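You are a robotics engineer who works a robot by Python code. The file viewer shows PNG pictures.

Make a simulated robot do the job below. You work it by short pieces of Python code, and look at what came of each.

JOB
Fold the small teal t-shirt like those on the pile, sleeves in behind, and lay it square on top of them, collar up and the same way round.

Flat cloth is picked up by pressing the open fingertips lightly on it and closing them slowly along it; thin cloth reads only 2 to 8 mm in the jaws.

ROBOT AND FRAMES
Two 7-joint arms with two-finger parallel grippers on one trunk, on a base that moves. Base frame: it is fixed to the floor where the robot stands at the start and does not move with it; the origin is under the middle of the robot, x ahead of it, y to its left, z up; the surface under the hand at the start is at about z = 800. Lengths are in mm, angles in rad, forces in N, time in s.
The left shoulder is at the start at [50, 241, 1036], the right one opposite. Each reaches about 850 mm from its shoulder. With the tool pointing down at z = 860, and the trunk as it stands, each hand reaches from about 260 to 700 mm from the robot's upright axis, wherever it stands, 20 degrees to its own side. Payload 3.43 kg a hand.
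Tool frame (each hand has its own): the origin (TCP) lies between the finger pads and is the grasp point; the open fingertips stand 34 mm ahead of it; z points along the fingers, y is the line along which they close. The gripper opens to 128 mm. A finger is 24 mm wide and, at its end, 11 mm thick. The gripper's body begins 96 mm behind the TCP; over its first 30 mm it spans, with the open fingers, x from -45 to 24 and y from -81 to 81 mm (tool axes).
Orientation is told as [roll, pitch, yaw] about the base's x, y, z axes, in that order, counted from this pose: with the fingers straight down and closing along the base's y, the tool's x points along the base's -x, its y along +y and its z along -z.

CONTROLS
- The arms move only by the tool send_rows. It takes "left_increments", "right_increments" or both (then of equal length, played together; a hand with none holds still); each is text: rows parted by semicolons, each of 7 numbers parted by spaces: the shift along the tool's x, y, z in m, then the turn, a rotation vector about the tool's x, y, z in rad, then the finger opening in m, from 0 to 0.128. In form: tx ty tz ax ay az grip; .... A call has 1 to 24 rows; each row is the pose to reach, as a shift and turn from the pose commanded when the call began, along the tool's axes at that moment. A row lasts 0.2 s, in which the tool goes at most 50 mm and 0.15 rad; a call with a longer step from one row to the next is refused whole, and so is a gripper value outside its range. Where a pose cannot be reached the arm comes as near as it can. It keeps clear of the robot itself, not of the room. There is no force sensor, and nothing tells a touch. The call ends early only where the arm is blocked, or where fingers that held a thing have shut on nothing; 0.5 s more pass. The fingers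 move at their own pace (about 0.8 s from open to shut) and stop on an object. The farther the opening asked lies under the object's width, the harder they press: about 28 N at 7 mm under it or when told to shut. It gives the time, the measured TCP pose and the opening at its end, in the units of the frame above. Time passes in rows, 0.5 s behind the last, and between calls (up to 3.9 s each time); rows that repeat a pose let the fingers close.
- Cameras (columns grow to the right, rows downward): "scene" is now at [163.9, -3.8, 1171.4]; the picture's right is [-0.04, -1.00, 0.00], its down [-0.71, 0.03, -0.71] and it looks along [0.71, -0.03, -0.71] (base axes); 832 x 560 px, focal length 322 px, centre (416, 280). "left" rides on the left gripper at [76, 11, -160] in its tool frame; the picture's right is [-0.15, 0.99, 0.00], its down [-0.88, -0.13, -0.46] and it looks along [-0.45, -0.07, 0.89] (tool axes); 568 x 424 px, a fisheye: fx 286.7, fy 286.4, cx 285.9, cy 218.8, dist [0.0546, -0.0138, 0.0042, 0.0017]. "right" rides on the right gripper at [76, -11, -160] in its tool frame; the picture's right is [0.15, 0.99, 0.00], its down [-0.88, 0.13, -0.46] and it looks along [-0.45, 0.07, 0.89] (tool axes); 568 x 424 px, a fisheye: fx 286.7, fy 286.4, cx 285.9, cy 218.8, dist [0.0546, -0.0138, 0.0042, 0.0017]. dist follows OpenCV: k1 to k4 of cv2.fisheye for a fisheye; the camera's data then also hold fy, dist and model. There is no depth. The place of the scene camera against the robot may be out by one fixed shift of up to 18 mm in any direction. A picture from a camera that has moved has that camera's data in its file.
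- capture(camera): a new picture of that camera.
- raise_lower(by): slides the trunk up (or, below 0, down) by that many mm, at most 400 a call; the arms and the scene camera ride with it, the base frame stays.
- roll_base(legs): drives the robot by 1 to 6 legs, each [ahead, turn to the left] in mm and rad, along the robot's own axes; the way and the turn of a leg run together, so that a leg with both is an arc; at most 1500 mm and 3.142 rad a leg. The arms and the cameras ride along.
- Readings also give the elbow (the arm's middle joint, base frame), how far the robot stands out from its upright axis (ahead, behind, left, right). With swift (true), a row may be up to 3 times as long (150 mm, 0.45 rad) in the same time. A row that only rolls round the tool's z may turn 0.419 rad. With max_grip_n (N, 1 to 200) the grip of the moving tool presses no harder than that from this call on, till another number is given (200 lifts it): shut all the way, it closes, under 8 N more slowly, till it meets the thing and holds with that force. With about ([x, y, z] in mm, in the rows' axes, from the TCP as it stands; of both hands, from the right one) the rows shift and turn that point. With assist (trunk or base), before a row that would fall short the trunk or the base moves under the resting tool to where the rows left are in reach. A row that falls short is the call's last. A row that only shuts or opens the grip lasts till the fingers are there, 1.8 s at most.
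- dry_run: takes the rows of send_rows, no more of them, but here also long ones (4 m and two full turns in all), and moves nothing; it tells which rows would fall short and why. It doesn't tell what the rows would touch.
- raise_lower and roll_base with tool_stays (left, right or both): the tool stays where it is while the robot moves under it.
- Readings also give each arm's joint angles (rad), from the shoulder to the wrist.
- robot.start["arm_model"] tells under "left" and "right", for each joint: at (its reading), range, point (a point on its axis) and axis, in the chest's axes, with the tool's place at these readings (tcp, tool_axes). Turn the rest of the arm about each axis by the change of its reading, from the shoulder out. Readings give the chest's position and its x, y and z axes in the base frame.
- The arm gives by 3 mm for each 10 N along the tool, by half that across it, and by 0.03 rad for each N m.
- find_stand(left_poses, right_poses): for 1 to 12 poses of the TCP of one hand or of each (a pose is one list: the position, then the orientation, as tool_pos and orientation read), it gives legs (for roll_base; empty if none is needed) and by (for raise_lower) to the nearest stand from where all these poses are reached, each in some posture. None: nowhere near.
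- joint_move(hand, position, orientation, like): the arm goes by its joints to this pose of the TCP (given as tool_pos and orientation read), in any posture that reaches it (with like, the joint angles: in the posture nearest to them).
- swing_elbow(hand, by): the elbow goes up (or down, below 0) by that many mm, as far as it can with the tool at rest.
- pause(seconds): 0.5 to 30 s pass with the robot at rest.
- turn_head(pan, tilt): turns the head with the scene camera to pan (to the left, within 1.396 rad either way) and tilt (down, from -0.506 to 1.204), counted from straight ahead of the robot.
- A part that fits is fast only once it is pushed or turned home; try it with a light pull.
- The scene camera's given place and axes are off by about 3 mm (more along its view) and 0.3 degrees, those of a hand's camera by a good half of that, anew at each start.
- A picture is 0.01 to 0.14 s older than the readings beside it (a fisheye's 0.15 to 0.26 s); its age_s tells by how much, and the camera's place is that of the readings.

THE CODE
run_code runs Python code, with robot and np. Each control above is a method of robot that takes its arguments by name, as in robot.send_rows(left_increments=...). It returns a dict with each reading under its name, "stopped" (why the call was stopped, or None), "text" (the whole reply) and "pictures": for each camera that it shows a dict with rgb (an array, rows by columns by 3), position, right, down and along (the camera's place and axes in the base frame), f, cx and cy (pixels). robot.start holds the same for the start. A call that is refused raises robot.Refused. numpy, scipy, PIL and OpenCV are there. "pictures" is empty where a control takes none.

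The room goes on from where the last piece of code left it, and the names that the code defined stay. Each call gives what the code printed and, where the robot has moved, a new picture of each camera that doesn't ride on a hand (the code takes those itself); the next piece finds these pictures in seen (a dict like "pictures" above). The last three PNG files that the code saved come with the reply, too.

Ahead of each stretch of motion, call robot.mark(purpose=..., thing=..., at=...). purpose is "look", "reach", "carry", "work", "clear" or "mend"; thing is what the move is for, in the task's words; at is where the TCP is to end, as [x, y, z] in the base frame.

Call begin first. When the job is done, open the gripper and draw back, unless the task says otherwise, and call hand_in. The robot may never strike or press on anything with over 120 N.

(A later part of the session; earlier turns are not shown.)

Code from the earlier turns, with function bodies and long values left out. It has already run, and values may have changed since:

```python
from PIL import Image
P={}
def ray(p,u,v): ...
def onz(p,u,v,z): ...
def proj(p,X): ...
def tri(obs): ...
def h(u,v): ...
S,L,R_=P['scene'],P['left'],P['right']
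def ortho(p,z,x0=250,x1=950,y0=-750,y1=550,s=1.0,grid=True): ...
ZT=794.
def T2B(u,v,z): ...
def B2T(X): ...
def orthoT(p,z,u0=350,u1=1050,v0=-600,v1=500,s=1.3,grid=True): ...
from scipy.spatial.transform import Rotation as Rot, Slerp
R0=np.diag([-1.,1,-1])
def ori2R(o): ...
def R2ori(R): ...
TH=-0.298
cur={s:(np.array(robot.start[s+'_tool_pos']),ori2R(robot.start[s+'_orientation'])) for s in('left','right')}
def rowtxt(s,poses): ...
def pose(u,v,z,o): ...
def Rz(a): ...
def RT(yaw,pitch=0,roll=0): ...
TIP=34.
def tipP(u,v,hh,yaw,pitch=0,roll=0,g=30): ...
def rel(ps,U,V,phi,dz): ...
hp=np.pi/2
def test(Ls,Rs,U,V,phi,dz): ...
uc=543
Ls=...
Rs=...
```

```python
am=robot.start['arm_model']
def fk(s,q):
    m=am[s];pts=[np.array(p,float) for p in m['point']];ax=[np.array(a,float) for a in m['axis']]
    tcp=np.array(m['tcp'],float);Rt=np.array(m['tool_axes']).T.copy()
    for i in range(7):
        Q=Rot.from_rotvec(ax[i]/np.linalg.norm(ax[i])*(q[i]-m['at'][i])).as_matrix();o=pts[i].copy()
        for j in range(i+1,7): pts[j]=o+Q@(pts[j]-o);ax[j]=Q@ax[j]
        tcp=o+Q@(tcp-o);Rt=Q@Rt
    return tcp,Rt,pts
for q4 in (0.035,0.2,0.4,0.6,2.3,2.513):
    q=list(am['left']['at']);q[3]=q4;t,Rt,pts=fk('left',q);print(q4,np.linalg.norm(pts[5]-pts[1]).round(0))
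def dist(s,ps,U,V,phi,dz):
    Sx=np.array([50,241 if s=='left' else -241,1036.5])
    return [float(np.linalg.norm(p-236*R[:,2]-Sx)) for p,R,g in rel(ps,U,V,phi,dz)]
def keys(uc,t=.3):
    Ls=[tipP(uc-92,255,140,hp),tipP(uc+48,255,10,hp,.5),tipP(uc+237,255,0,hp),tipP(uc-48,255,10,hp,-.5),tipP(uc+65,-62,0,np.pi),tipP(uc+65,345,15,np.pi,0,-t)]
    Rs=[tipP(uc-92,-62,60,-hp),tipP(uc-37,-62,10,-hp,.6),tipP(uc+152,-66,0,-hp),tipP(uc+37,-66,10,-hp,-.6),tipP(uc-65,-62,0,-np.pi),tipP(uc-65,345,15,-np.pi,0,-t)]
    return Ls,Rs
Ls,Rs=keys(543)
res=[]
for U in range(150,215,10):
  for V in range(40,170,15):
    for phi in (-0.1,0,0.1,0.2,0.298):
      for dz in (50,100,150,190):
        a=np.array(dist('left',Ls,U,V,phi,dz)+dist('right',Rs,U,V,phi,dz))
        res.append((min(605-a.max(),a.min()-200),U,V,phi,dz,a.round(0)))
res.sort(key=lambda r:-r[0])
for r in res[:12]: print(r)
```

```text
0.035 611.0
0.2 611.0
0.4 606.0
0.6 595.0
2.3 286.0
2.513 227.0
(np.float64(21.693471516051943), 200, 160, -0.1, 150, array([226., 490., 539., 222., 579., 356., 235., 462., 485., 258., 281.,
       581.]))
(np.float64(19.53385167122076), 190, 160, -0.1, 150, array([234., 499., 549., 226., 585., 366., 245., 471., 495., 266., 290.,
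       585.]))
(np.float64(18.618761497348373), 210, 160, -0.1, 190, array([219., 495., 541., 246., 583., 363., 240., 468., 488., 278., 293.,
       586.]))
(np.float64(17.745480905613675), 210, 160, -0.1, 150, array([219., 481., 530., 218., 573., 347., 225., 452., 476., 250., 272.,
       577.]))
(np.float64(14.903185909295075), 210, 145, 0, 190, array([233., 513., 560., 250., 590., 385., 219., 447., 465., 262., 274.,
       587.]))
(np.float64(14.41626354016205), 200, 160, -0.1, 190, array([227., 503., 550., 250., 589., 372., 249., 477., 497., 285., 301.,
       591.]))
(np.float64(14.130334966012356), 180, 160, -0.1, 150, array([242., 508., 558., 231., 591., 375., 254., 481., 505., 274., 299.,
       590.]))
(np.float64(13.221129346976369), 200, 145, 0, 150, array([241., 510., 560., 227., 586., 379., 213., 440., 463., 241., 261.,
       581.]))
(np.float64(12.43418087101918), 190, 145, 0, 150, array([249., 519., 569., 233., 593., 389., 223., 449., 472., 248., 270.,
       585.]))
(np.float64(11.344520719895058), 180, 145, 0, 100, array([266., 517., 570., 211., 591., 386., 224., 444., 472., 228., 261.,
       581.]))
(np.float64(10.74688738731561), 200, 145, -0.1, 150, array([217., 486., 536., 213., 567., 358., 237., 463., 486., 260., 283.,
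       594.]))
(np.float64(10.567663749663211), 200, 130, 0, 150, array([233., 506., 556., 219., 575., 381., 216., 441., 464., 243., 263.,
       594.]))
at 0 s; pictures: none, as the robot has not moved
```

```python
from scipy.interpolate import PchipInterpolator, CubicSpline
grip={'left':128.,'right':128.}
last=None
def show(r):
    for s in('left','right'):
        p=np.array(r[s+'_tool_pos']);R=ori2R(r[s+'_orientation']);t=B2T(p+TIP*R[:,2])
        print(s,'tip uvh',(t-[0,0,ZT]).round(1),'err',(p-cur[s][0]).round(1),'rot',Rot.from_matrix(R@cur[s][1].T).as_rotvec().round(3),'g',r[s+'_gripper_width'],'q',r[s+'_joint angles'])
    print('t',r['time'],'stopped',r['stopped'],'chest',r['chest position'],r['robot x, y, heading'])
def interp(s,ks,n,ease=True,tk=None):
    ks=[(cur[s][0],cur[s][1],grip[s])]+list(ks)
    tips=np.array([p+TIP*R[:,2] for p,R,g in ks]);rots=Rot.from_matrix(np.array([R for p,R,g in ks]));gs=[g for p,R,g in ks]
    if tk is None:
        d=[max(np.linalg.norm(tips[i+1]-tips[i])/50,(rots[i+1]*rots[i].inv()).magnitude()/0.15,1e-3) for i in range(len(ks)-1)]
        tk=np.r_[0,np.cumsum(d)]
    tk=np.array(tk,float)/tk[-1]
    x=np.arange(1,n+1)/n
    if ease: x=0.5*x+0.5*(0.5-0.5*np.cos(np.pi*x))
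    x=np.clip(x,0,1)
    T=PchipInterpolator(tk,tips)(x);Rs=Slerp(tk,rots)(x).as_matrix();G=np.interp(x,tk,gs)
    return [(t-TIP*R[:,2],R,g) for t,R,g in zip(T,Rs,G)]
def steps(s,ps):
    a=[(cur[s][0],cur[s][1],0)]+ps
    return max(np.linalg.norm(a[i+1][0]-a[i][0]) for i in range(len(ps))).round(1),round(max(Rot.from_matrix(a[i+1][1]@a[i][1].T).magnitude() for i in range(len(ps))),3)
def send(Lp=None,Rp=None,dry=False,**kw):
    global last
    a={}
    for s,ps in(('left',Lp),('right',Rp)):
        if ps: a[s+'_increments']=rowtxt(s,ps);print(s,'max step',steps(s,ps))
    d=robot.dry_run(**a)
    if dry or 'every row is in reach' not in d['text']:
        print('DRY:',d['text']);return None
    r=robot.send_rows(**a,**kw)
    for s,ps in(('left',Lp),('right',Rp)):
        if ps: cur[s]=(ps[-1][0],ps[-1][1]);grip[s]=ps[-1][2]
    last=r;show(r)
    if r['stopped']: print(r['text'])
    return r
def snap(tag,cams=('scene','left','right'),save=True):
    Q={c:robot.capture(camera=c)['pictures'][c] for c in cams}
    PP[tag]=Q
    if save:
        for c in cams:
            if c!='scene':
                im=Image.fromarray(Q[c]['rgb']);im.resize((im.width*2,im.height*2),Image.LANCZOS).save(f'{c}.png')
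    return Q
PP={'0':P}
for n,(u,v) in dict(hemN=(1102,596),hemF=(1095,381),pitN=(779,537),pitF=(868,351),slN1=(645,598),slN2=(781,569),slF1=(828,311),slF2=(885,336),neckN=(638,431),neckF=(683,378)).items():
    print(n,B2T(onz(S,*h(u,v),ZT+2)).round(0))
kL=tipP(470,256,70,hp,g=44);kR=tipP(562,-56,70,-hp,g=44)
robot.mark(purpose='reach',thing='teal t-shirt: near sleeve and near hem corner',at=[float(x) for x in kL[0]])
r=send(interp('left',[kL],17),interp('right',[kR],17))
if r: Q=snap('1')
```

```text
hemN [536. -73. 796.]
hemF [876. -75. 796.]
pitN [536. 191. 796.]
pitF [879. 190. 796.]
slN1 [443. 271. 796.]
slN2 [500. 178. 796.]
slF1 [975. 266. 796.]
slF2 [923. 178. 796.]
neckN [651. 382. 796.]
neckF [762. 381. 796.]
left max step (np.float64(18.0), 0.096)
right max step (np.float64(15.7), 0.141)
left tip uvh [470.2 256.   70.1] err [ 0.3 -0.1  0.1] rot [0.002 0.001 0.003] g 43.9 q [2.166, 0.258, -2.218, 1.337, -0.881, 1.321, -1.07]
right tip uvh [562.  -55.8  70.1] err [0.1 0.1 0.1] rot [0.001 0.002 0.002] g 43.9 q [2.173, 0.56, -2.203, 1.456, -1.03, 1.384, -0.593]
t 3.9 stopped None chest [-0.1, -0.0, 1036.0] [0.0, 0.1, -0.001]
at 4 s; pictures: scene, left.png, right.png
```

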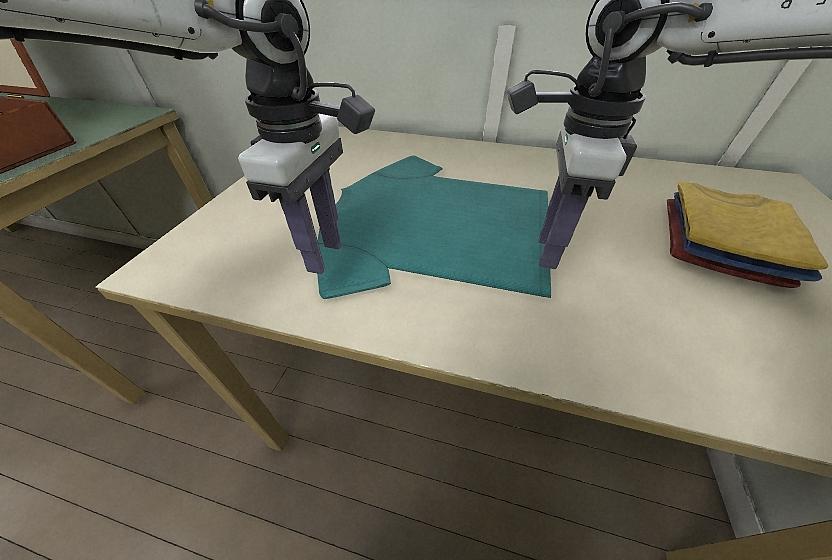

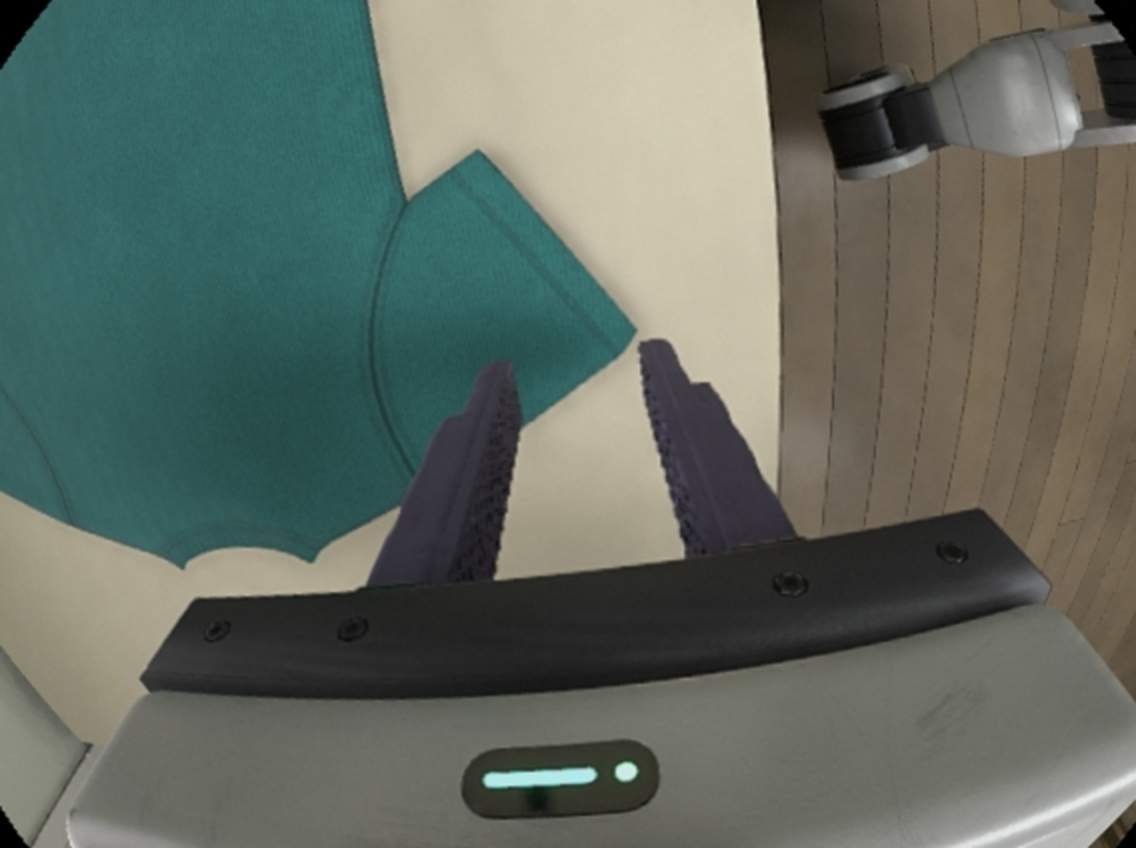

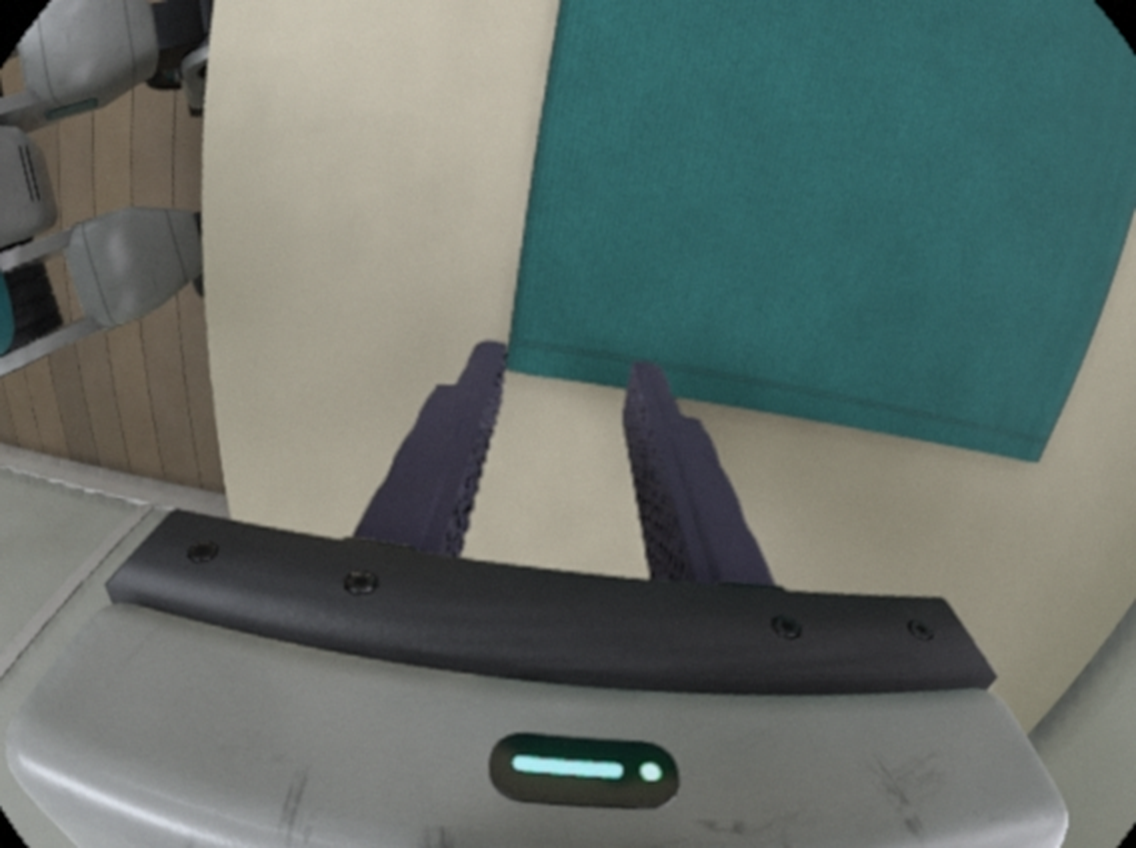

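```python
L1,R1,S1=Q['left'],Q['right'],Q['scene']
def T(obs):
    X,e=tri(obs);return B2T(X).round(1),e
print('hemN',T([(R1,*h(507,371)),(L,*h(251,380)),(R_,*h(486,367))]))
print('slN1',T([(L1,*h(638,331)),(L,*h(617,333)),(R_,*h(880,437))]))
print('slN2',T([(L1,*h(478,149)),(L,*h(503,379))]))
print('pitN',T([(L1,*h(407,201)),(L,*h(515,415))]))
print('neckN',T([(L1,*h(314,563)),(L,*h(683,540))]))
for z in (792,796,800):
    print(z,'hemF',B2T(onz(R1,*h(1040,462),z)).round(1),'hemN',B2T(onz(R1,*h(507,371),z)).round(1),'neck',B2T(onz(L1,*h(314,563),z)).round(1),B2T(onz(L1,*h(185,570),z)).round(1),'pit',B2T(onz(L1,*h(407,201),z)).round(1),'sl',B2T(onz(L1,*h(638,331),z)).round(1))
    print('  edge',[B2T(onz(p,*h(a,b),z)).round(1) for p,a,b in[(L1,760,20),(L1,779,480),(R1,213,10),(R1,226,480),(L,982,337),(L,300,212),(R_,700,238)]])
Image.fromarray(np.hstack([orthoT(L1,796,u0=350,u1=900,v0=100,v1=420,s=1.8),orthoT(R1,796,u0=350,u1=900,v0=-150,v1=170,s=1.8)])).save('o.png')
Image.fromarray(orthoT(S1,851,u0=560,u1=920,v0=-530,v1=-200,s=2.5)).save('pile.png')
```

```text
hemN (array([533.3, -78.1, 800.6]), [0.9, 1.2, 1.9])
slN1 (array([441.6, 261.6, 798.9]), [3.0, 2.5, 1.6])
slN2 (array([497.1, 169.2, 804.5]), [2.2, 2.2])
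pitN (array([535. , 184.3, 794.7]), [1.2, 1.2])
neckN (array([649.4, 374. , 798.9]), [0.9, 0.9])
792 hemF [878.1 -85.2 792. ] hemN [531.8 -81.5 792. ] neck [653.4 378.8 792. ] [763.8 378.4 792. ] pit [535.4 183.2 792. ] sl [438.8 261.6 792. ]
  edge [array([367.5, 122.4, 792. ]), array([367.1, 357.4, 792. ]), array([367.3,  86.7, 792. ]), array([ 365. , -173.3,  792. ]), array([375.8, 635.6, 792. ]), array([369.8, -25. , 792. ]), array([373.9,  25.5, 792. ])]
796 hemF [873.2 -83.6 796. ] hemN [532.1 -80.  796. ] neck [650.5 375.8 796. ] [759.2 375.4 796. ] pit [534.2 183.1 796. ] sl [439.1 260.4 796. ]
  edge [array([368.8, 123.3, 796. ]), array([368.5, 354.7, 796. ]), array([370.1,  85.7, 796. ]), array([ 367.8, -170.3,  796. ]), array([375.2, 632. , 796. ]), array([369.3, -23.1, 796. ]), array([373.9,  24.5, 796. ])]
800 hemF [868.2 -82.  800. ] hemN [532.3 -78.4 800. ] neck [647.6 372.8 800. ] [754.7 372.4 800. ] pit [533.1 183.1 800. ] sl [439.4 259.1 800. ]
  edge [array([370.2, 124.1, 800. ]), array([369.9, 352. , 800. ]), array([372.8,  84.7, 800. ]), array([ 370.6, -167.4,  800. ]), array([374.7, 628.5, 800. ]), array([368.8, -21.2, 800. ]), array([373.8,  23.5, 800. ])]
at 4 s; pictures: o.png, pile.png
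```

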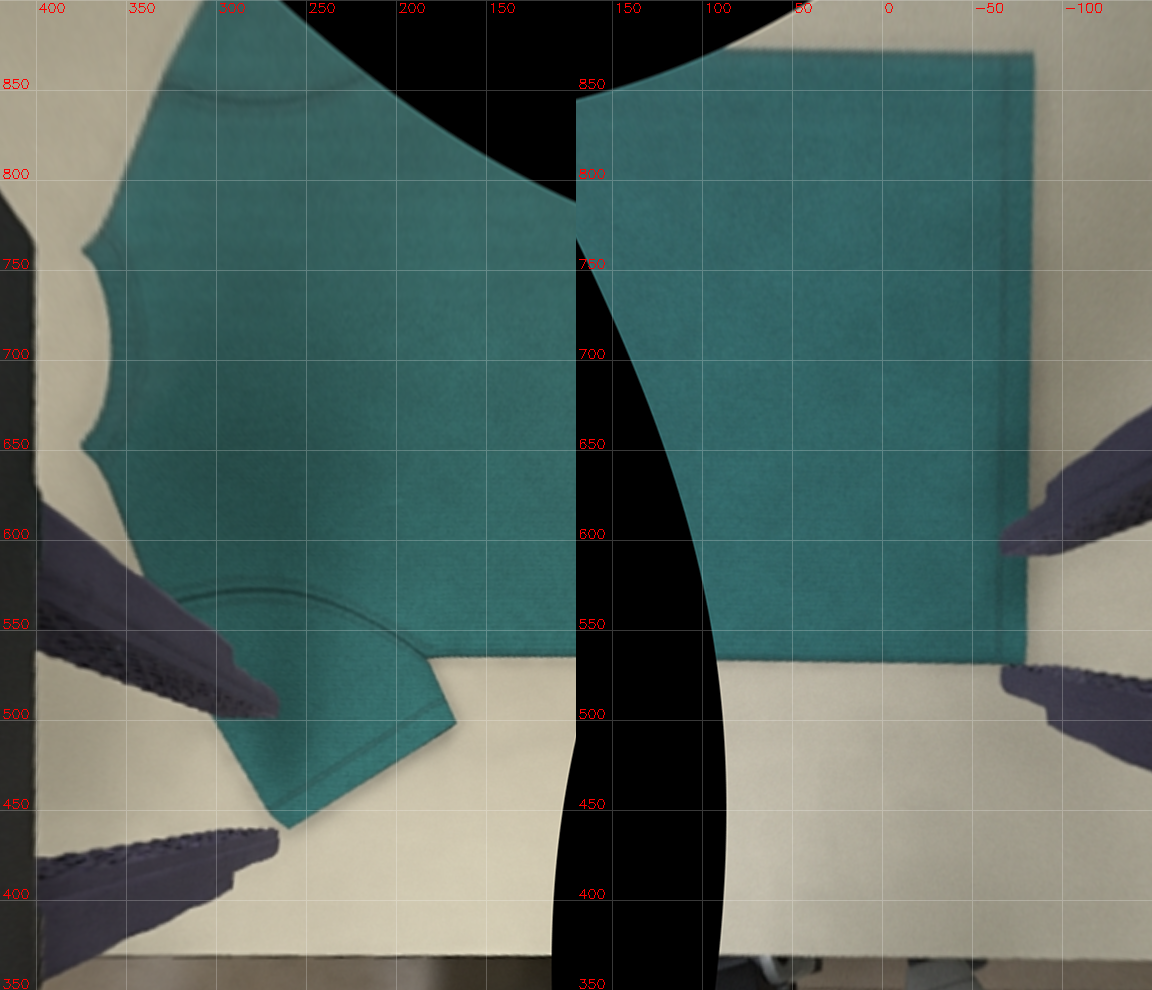

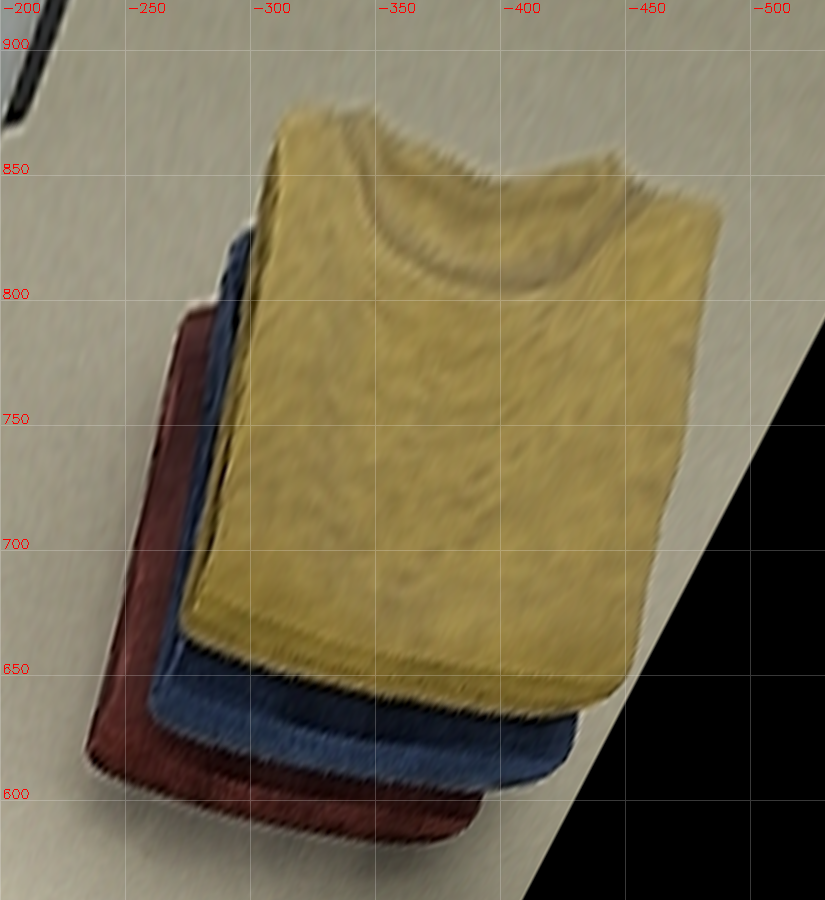

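```python
kL=tipP(474,254,1,hp,g=40);kR=tipP(560,-61,1,-hp,g=37)
robot.mark(purpose='reach',thing='teal t-shirt: near sleeve and near hem corner',at=[float(x) for x in kL[0]])
r=send(interp('left',[tipP(474,254,14,hp,g=40),kL],8,tk=[0,1,1.7]),interp('right',[tipP(560,-61,14,-hp,g=37),kR],8,tk=[0,1,1.7]))
Q=snap('2')
```

```text
left max step (np.float64(14.6), 0.0)
right max step (np.float64(14.6), 0.0)
left tip uvh [474.  253.5   8.3] err [-0.4 -0.4  7.3] rot [-0.002 -0.007  0.001] g 30.6 q [2.033, 0.269, -2.201, 1.367, -1.002, 1.223, -1.014]
right tip uvh [560.1 -60.3   8.3] err [-0.   0.8  7.3] rot [-0.005 -0.009  0.002] g 36.3 q [2.044, 0.602, -2.183, 1.525, -1.161, 1.283, -0.531]
t 6.3 stopped None chest [-1.8, 0.2, 1037.5] [0.0, 0.1, -0.001]
at 8 s; pictures: scene, left.png, right.png
```

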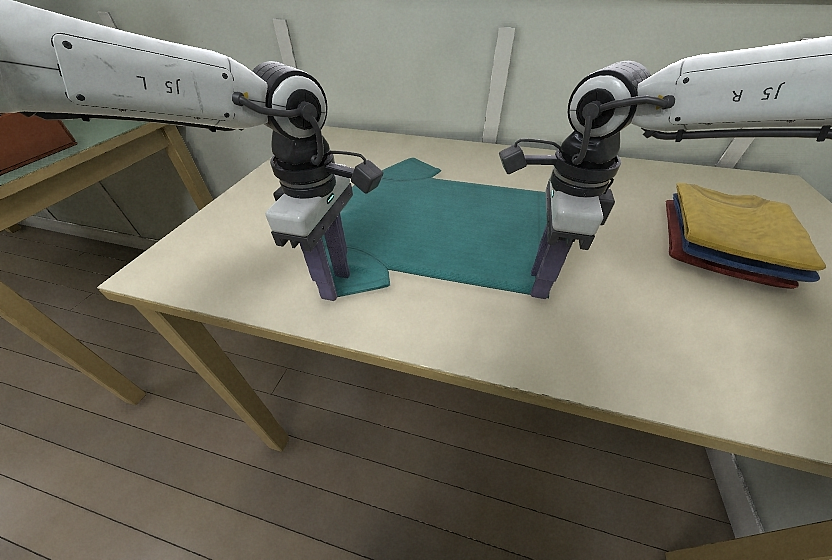

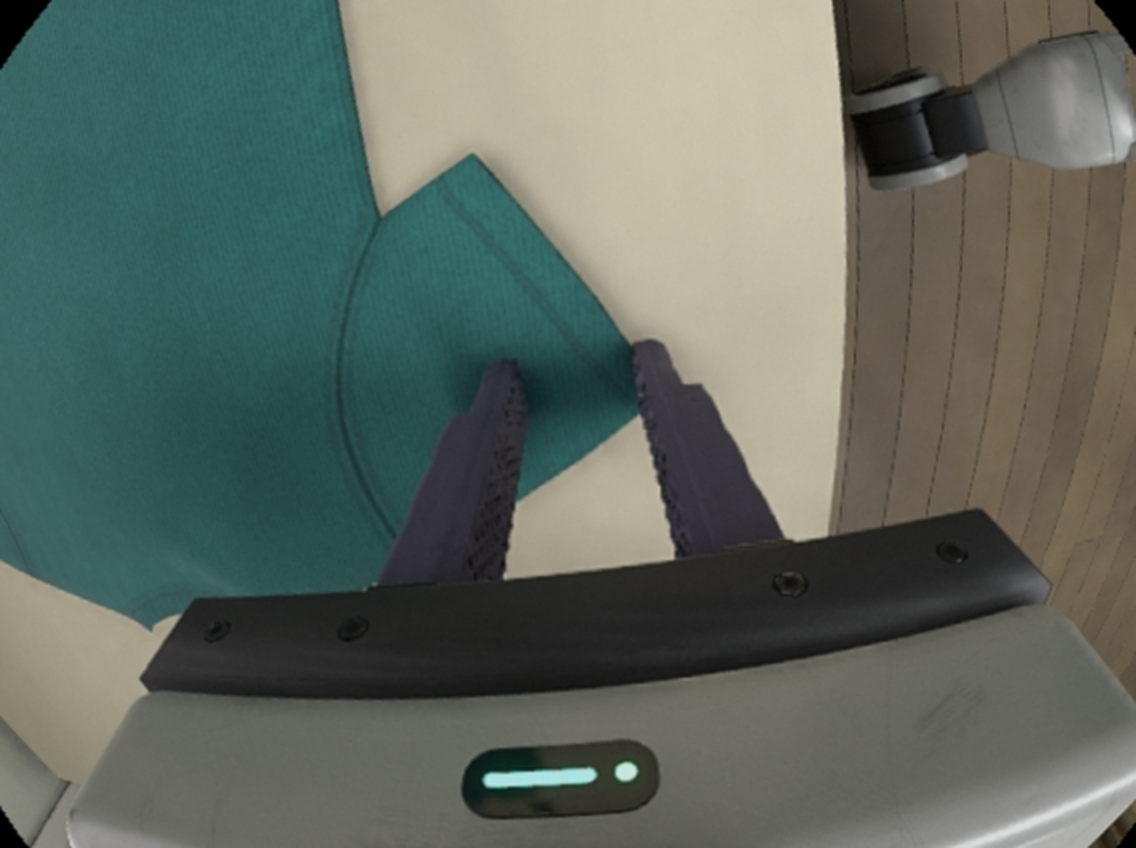

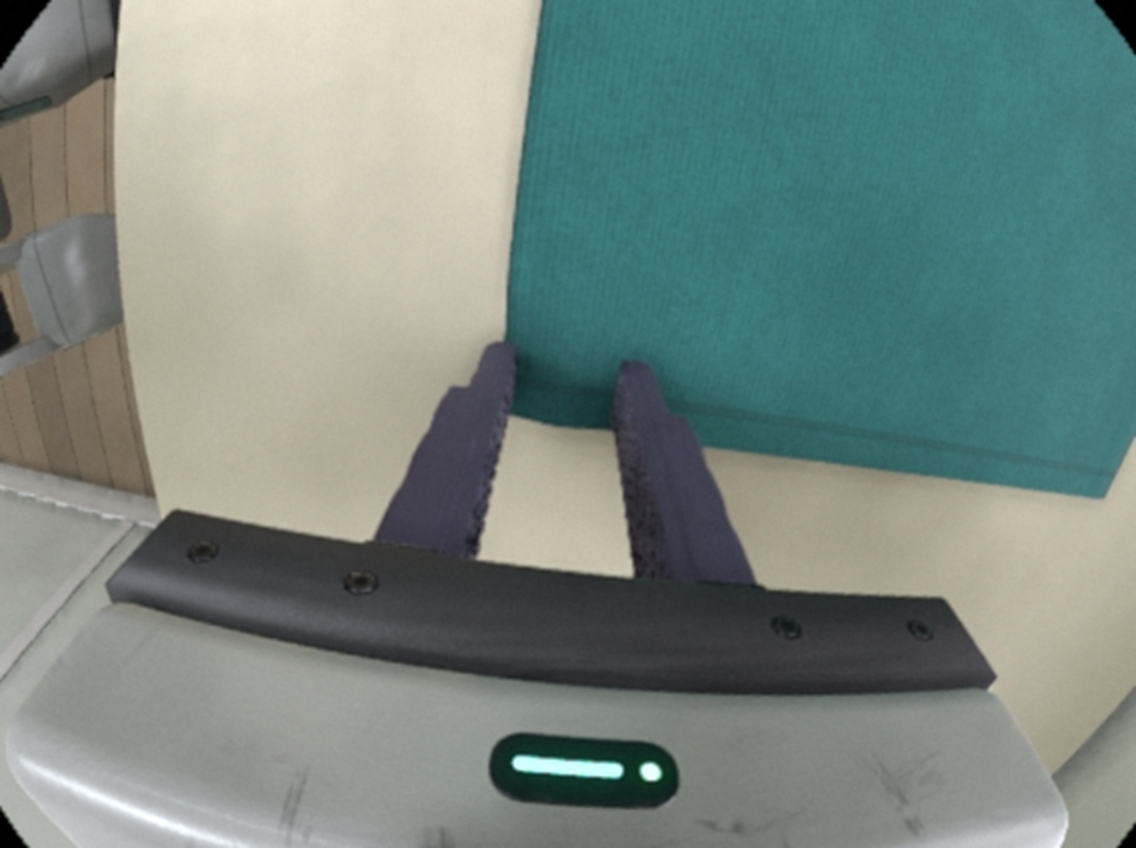

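```python
ZT=801.
gl=[40,36,32,28,24,20,16,12,6,0,0,0];gr=[37,33,29,26,22,19,15,12,6,0,0,0]
robot.mark(purpose='work',thing='teal t-shirt: pinch near sleeve and hem corner',at=[float(x) for x in tipP(474,254,-1,hp)[0]])
r=send([tipP(474,254,-1,hp,g=g) for g in gl],[tipP(560,-61,-1,-hp,g=g) for g in gr])
Q=snap('3')
```

```text
left max step (np.float64(5.0), 0.0)
right max step (np.float64(5.0), 0.0)
left tip uvh [474.3 253.2   1.5] err [-0.2 -0.9  2.5] rot [ 0.001 -0.008 -0.004] g 3.0 q [2.035, 0.269, -2.199, 1.372, -1.007, 1.225, -1.012]
right tip uvh [560.1 -60.2   1.8] err [0.1 0.6 2.8] rot [ 0.003 -0.006 -0.002] g 6.2 q [2.046, 0.609, -2.178, 1.527, -1.159, 1.285, -0.531]
t 16.7 stopped None chest [-0.6, 0.1, 1037.4] [0.0, 0.1, -0.001]
at 17 s; pictures: scene, left.png, right.png
```

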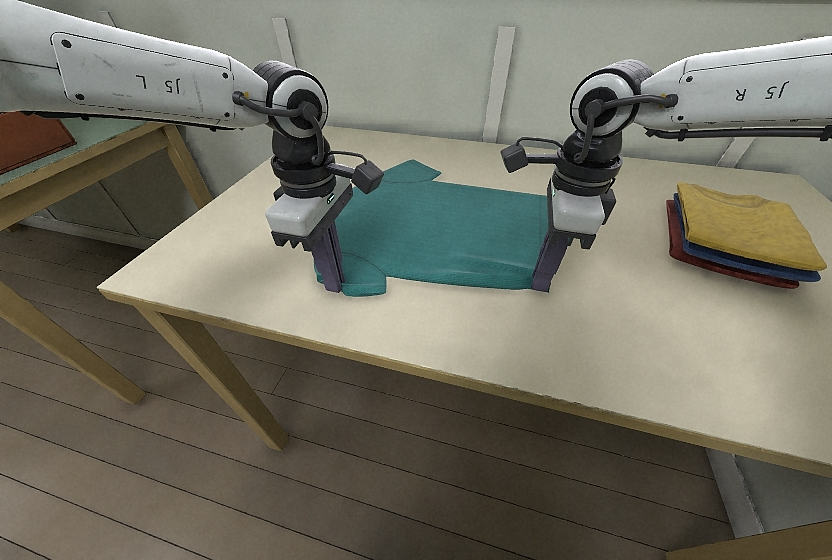

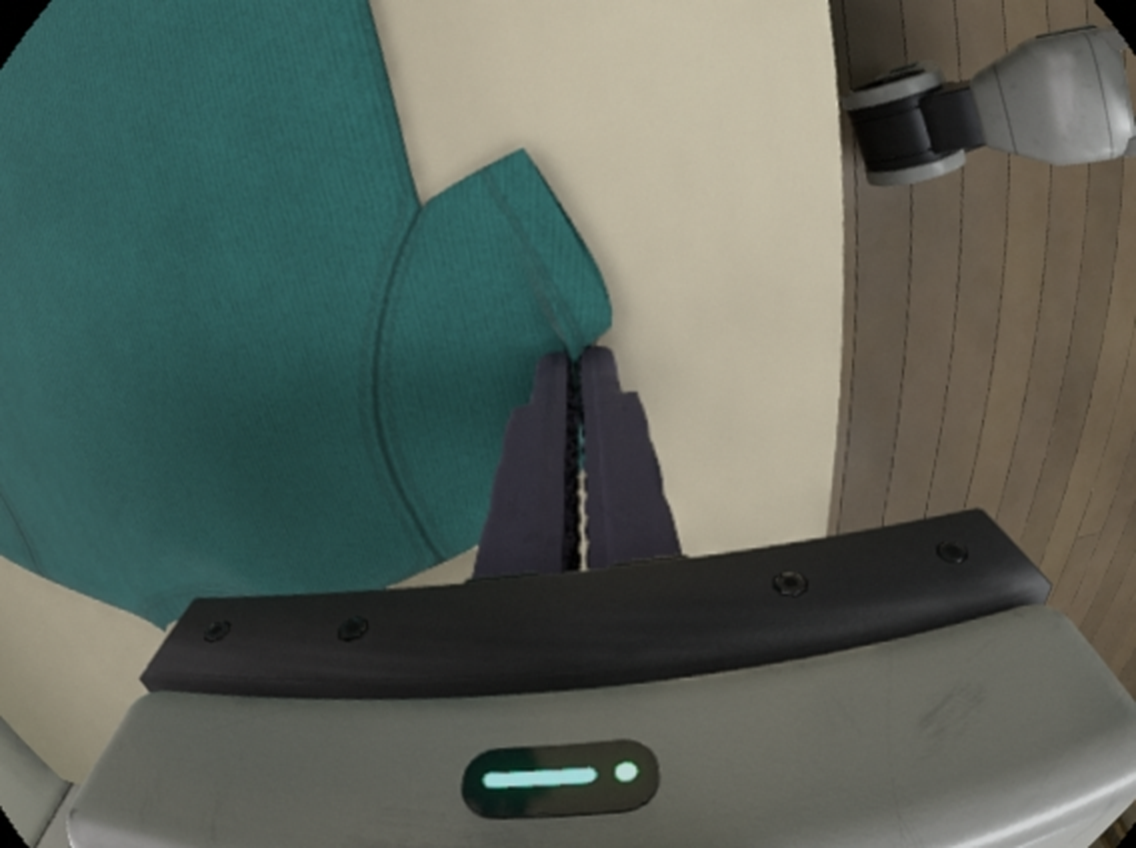

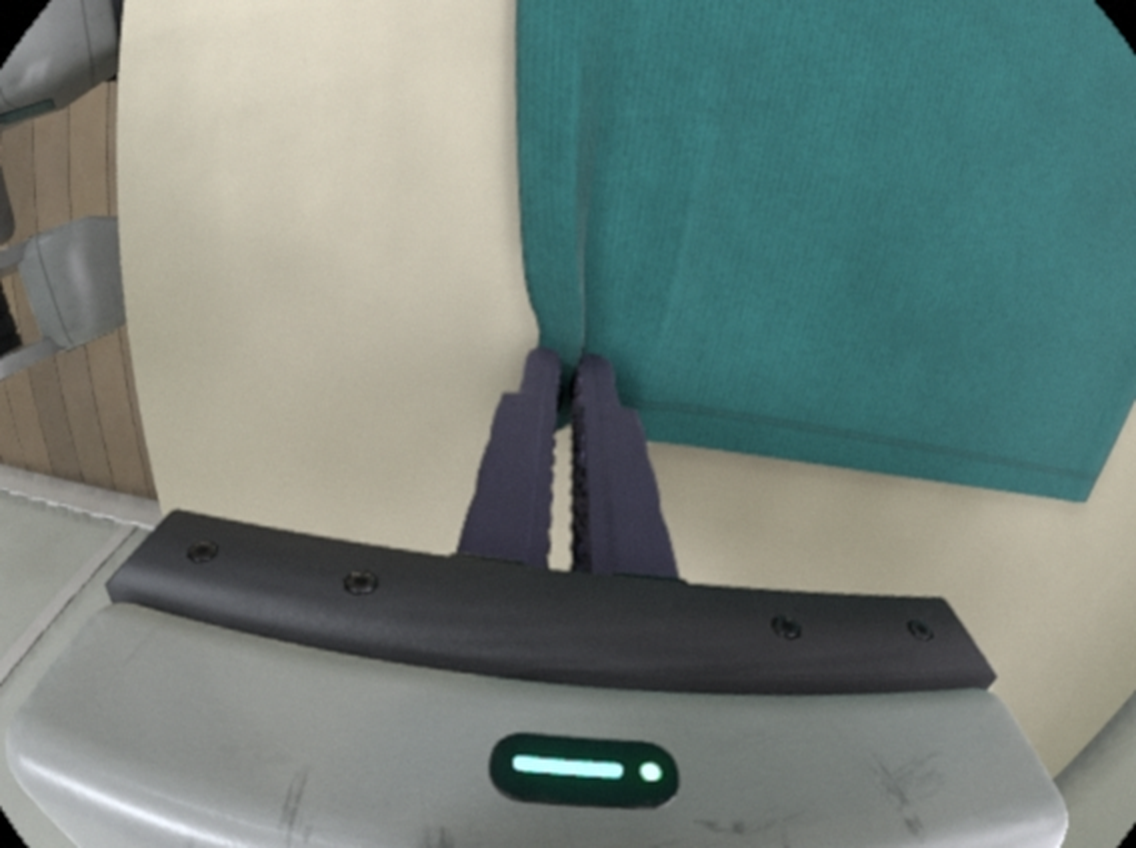

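```python
def dragk(du,dv,hh): return tipP(474+du,254+dv,hh,hp,g=0),tipP(560+du,-61+dv,hh,-hp,g=0)
ks=[dragk(-14,-5,10),dragk(-60,-34,14),dragk(-120,-66,14)]
robot.mark(purpose='work',thing='teal t-shirt: draw it nearer for folding',at=[float(x) for x in ks[-1][0][0]])
r=send(interp('left',[k[0] for k in ks],12),interp('right',[k[1] for k in ks],12))
Q=snap('4',save=False)
Image.fromarray(orthoT(Q['scene'],803,u0=300,u1=950,v0=-300,v1=450,s=1.5)).save('o.png')
Image.fromarray(np.hstack([Q['left']['rgb'],Q['right']['rgb']])).save('lr.png')
```

```text
left max step (np.float64(15.5), 0.0)
right max step (np.float64(15.5), 0.0)
left tip uvh [353.8 187.9  14. ] err [-0.1  0.1  0. ] rot [-0.004  0.003 -0.002] g 3.0 q [2.253, 0.332, -2.187, 1.913, -1.011, 1.084, -0.637]
right tip uvh [ 439.5 -127.1   14.2] err [-0.4 -0.   0.2] rot [ 0.003  0.001 -0.002] g 3.9 q [2.236, 0.965, -2.19, 2.105, -1.278, 1.353, -0.279]
t 19.5 stopped None chest [0.0, 0.0, 1036.1] [0.0, 0.1, -0.001]
at 20 s; pictures: scene, o.png, lr.png
```

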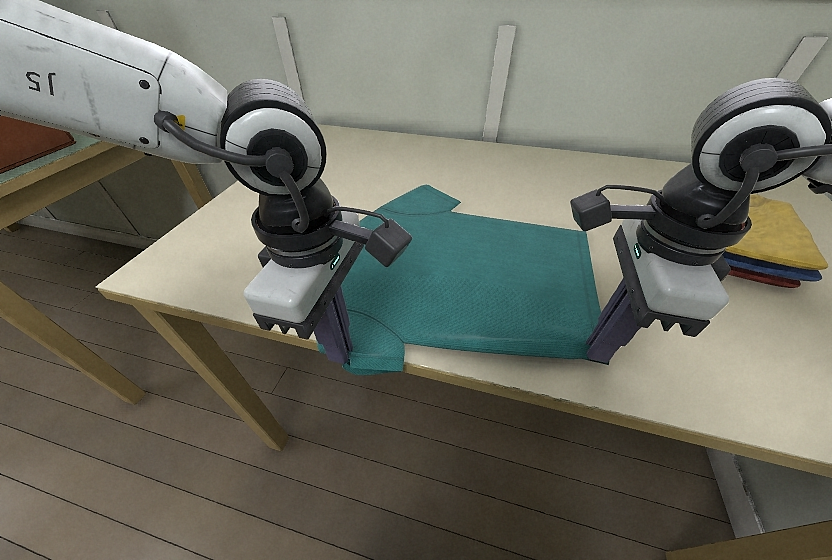

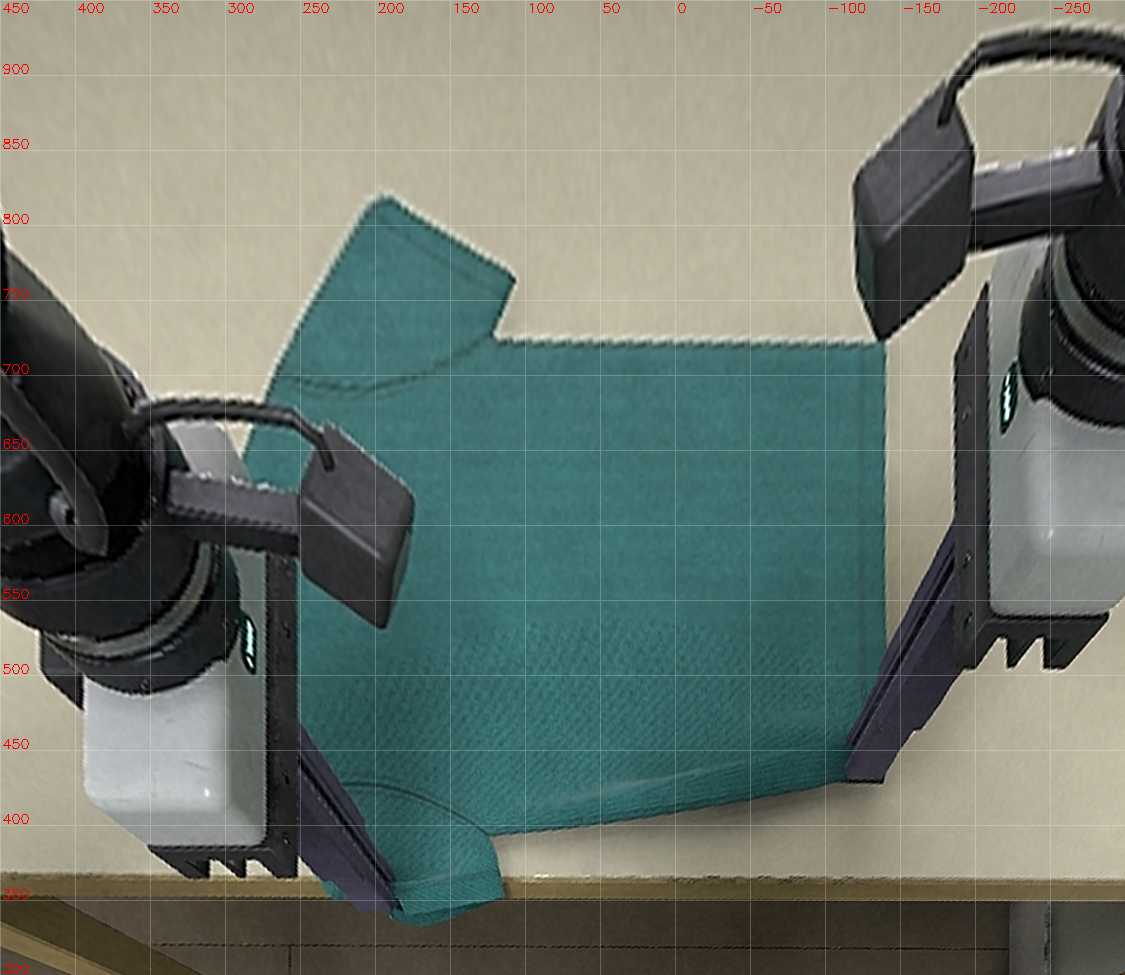

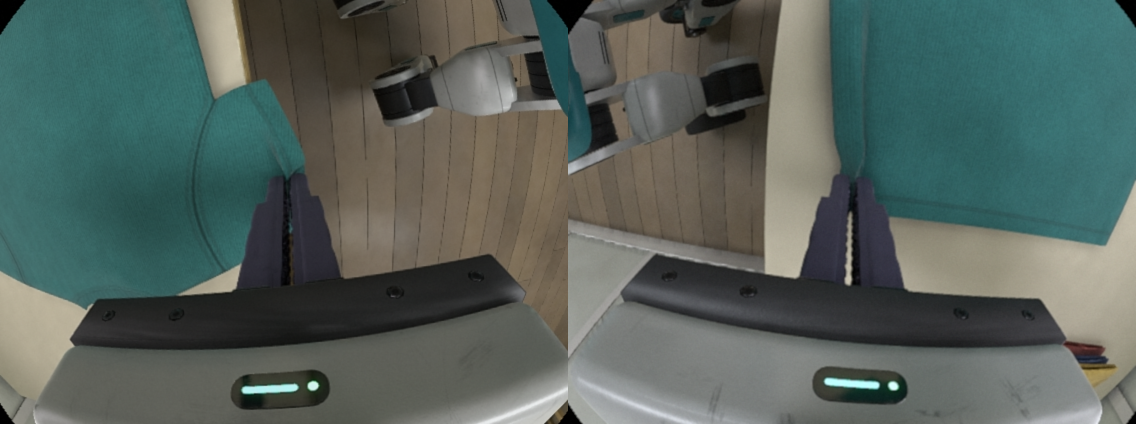

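```python
print(B2T(onz(Q['right'],1105-568,244,803)))
F=435;vL=164;vR=-151
kl=[tipP(335,172,14,hp,g=0),tipP(323,vL,20,hp,g=0),tipP(345,vL,65,hp,0.03,g=0),tipP(390,vL,100,hp,0.08,g=0),tipP(445,vL,110,hp,0.15,g=0)]
kr=[tipP(421,-143,14,-hp,g=0),tipP(409,vR,16,-hp,g=0),tipP(414,vR,26,-hp,0.05,g=0),tipP(425,vR,34,-hp,0.15,g=0),tipP(438,vR,38,-hp,0.28,g=0)]
tk=[0,1,1.8,3,4.2,5.4]
robot.mark(purpose='work',thing='teal t-shirt: fold near side and sleeve in',at=[float(x) for x in kl[-1][0]])
r=send(interp('left',kl,18,tk=tk),interp('right',kr,18,tk=tk))
Q=snap('5')
```

```text
[ 720.89920792 -144.97216161  803.        ]
left max step (np.float64(19.6), 0.018)
right max step (np.float64(7.2), 0.033)
left tip uvh [444.6 164.1 109.7] err [-0.4  0.3 -0.3] rot [-0.003 -0.002 -0.001] g 3.0 q [2.14, 0.068, -2.037, 1.161, -0.798, 1.585, -0.955]
right tip uvh [ 437.9 -150.6   37.8] err [ 0.2  0.4 -0.3] rot [-0.001  0.003 -0.002] g 3.9 q [2.129, 0.967, -2.096, 1.827, -1.04, 1.59, -0.524]
t 23.8 stopped None chest [0.3, 0.0, 1036.7] [0.0, 0.1, -0.001]
at 24 s; pictures: scene, left.png, right.png
```

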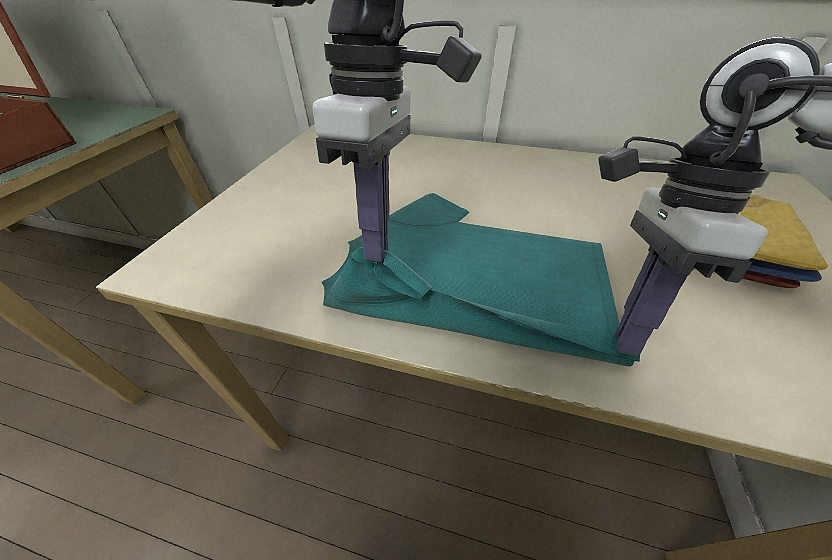

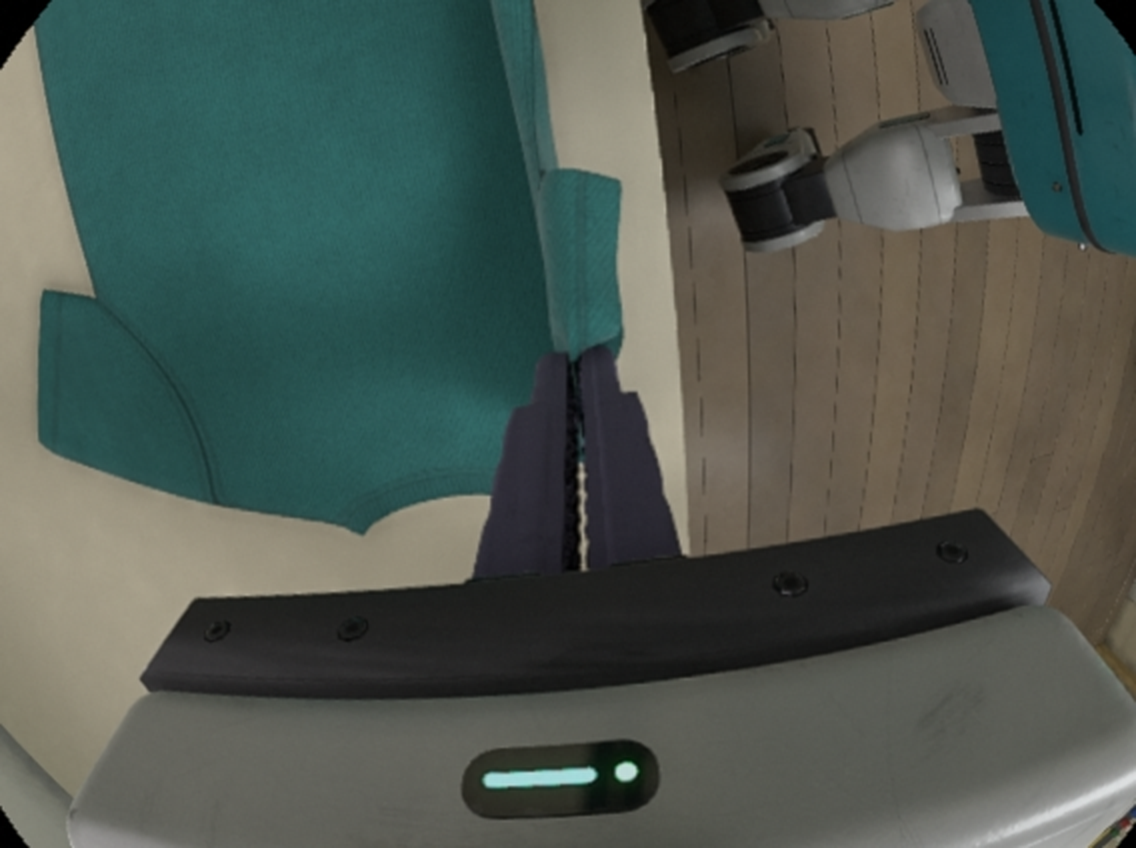

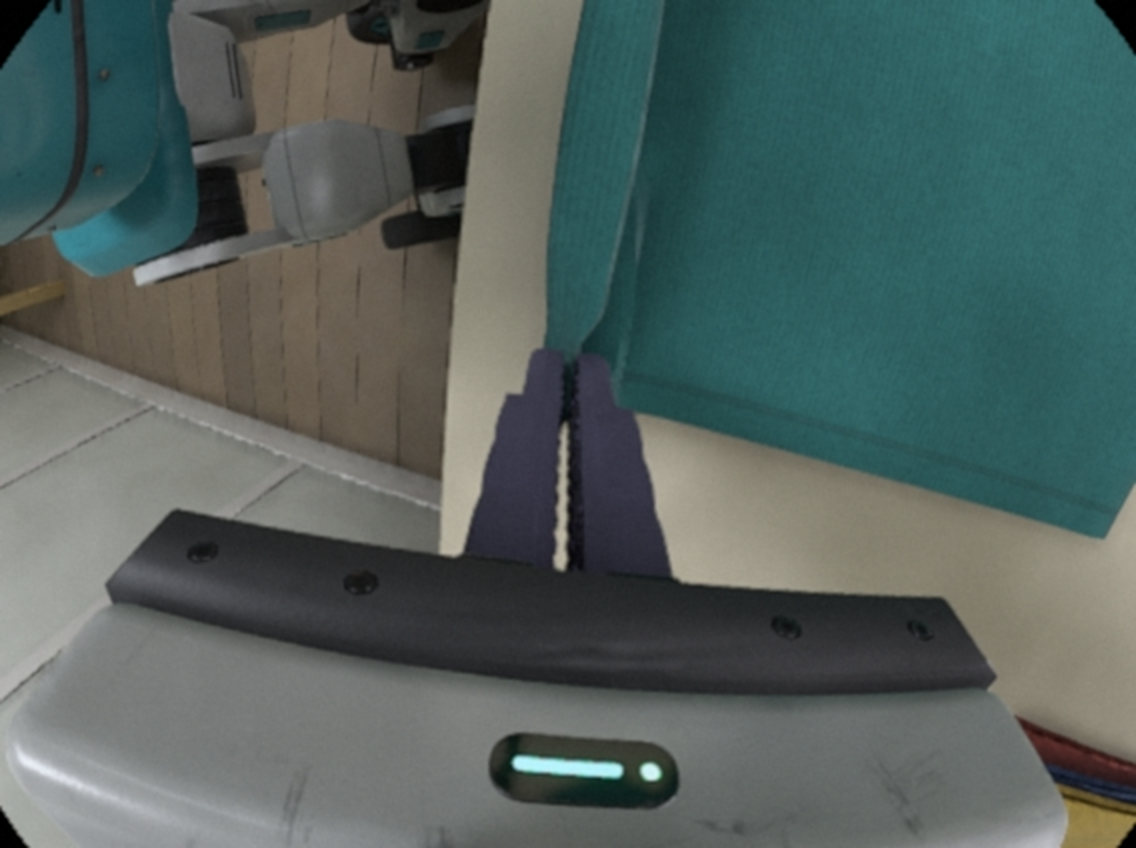

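```python
robot.mark(purpose='work',thing='teal t-shirt: step up to the table to finish the fold',at=[float(x) for x in cur['left'][0]])
r=robot.roll_base(legs=[[150,-0.29]],tool_stays='both')
show(r);print(r['text'])
Q=snap('6')
```

```text
left tip uvh [444.7 171.4 110. ] err [ 1.8  7.4 -0. ] rot [-0.003 -0.002  0.015] g 3.0 q [2.525, 0.602, -2.133, 2.107, -0.73, 1.354, -0.44]
right tip uvh [ 442.9 -143.7   38.2] err [6.9 5.6 0.2] rot [ 0.002 -0.002  0.017] g 3.9 q [2.157, 0.791, -2.016, 2.152, -0.967, 1.447, -0.374]
t 28.2 stopped None chest [150.8, -20.5, 1036.7] [151.1, -19.3, -0.27]
time: 28.2
left_tool_pos: [480.2, 32.0, 944.6]
left_orientation: [0.147, 0.002, 1.288]
left_gripper_width: 3.0
left_joint angles: [2.525, 0.602, -2.133, 2.107, -0.73, 1.354, -0.44]
left_elbow: [463.0, 311.0, 1247.0]
right_tool_pos: [390.2, -270.1, 871.9]
right_orientation: [-0.279, 0.002, -1.852]
right_gripper_width: 3.9
right_joint angles: [2.157, 0.791, -2.016, 2.152, -0.967, 1.447, -0.374]
right_elbow: [269.0, -519.0, 1157.0]
trunk travel left (down, up): [-208.0, 193.0]
robot x, y, heading: [151.1, -19.3, -0.27]
stands out: [410.0, 280.0, 470.0, 520.0]
chest position: [150.8, -20.5, 1036.7]
chest axes: [[0.9635, -0.2677, 0.0], [0.2677, 0.9635, 0.0], [0.0, 0.0, 1.0]]
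head pan, tilt: [-0.04, 0.787]
at 28 s; pictures: scene, left.png, right.png
```

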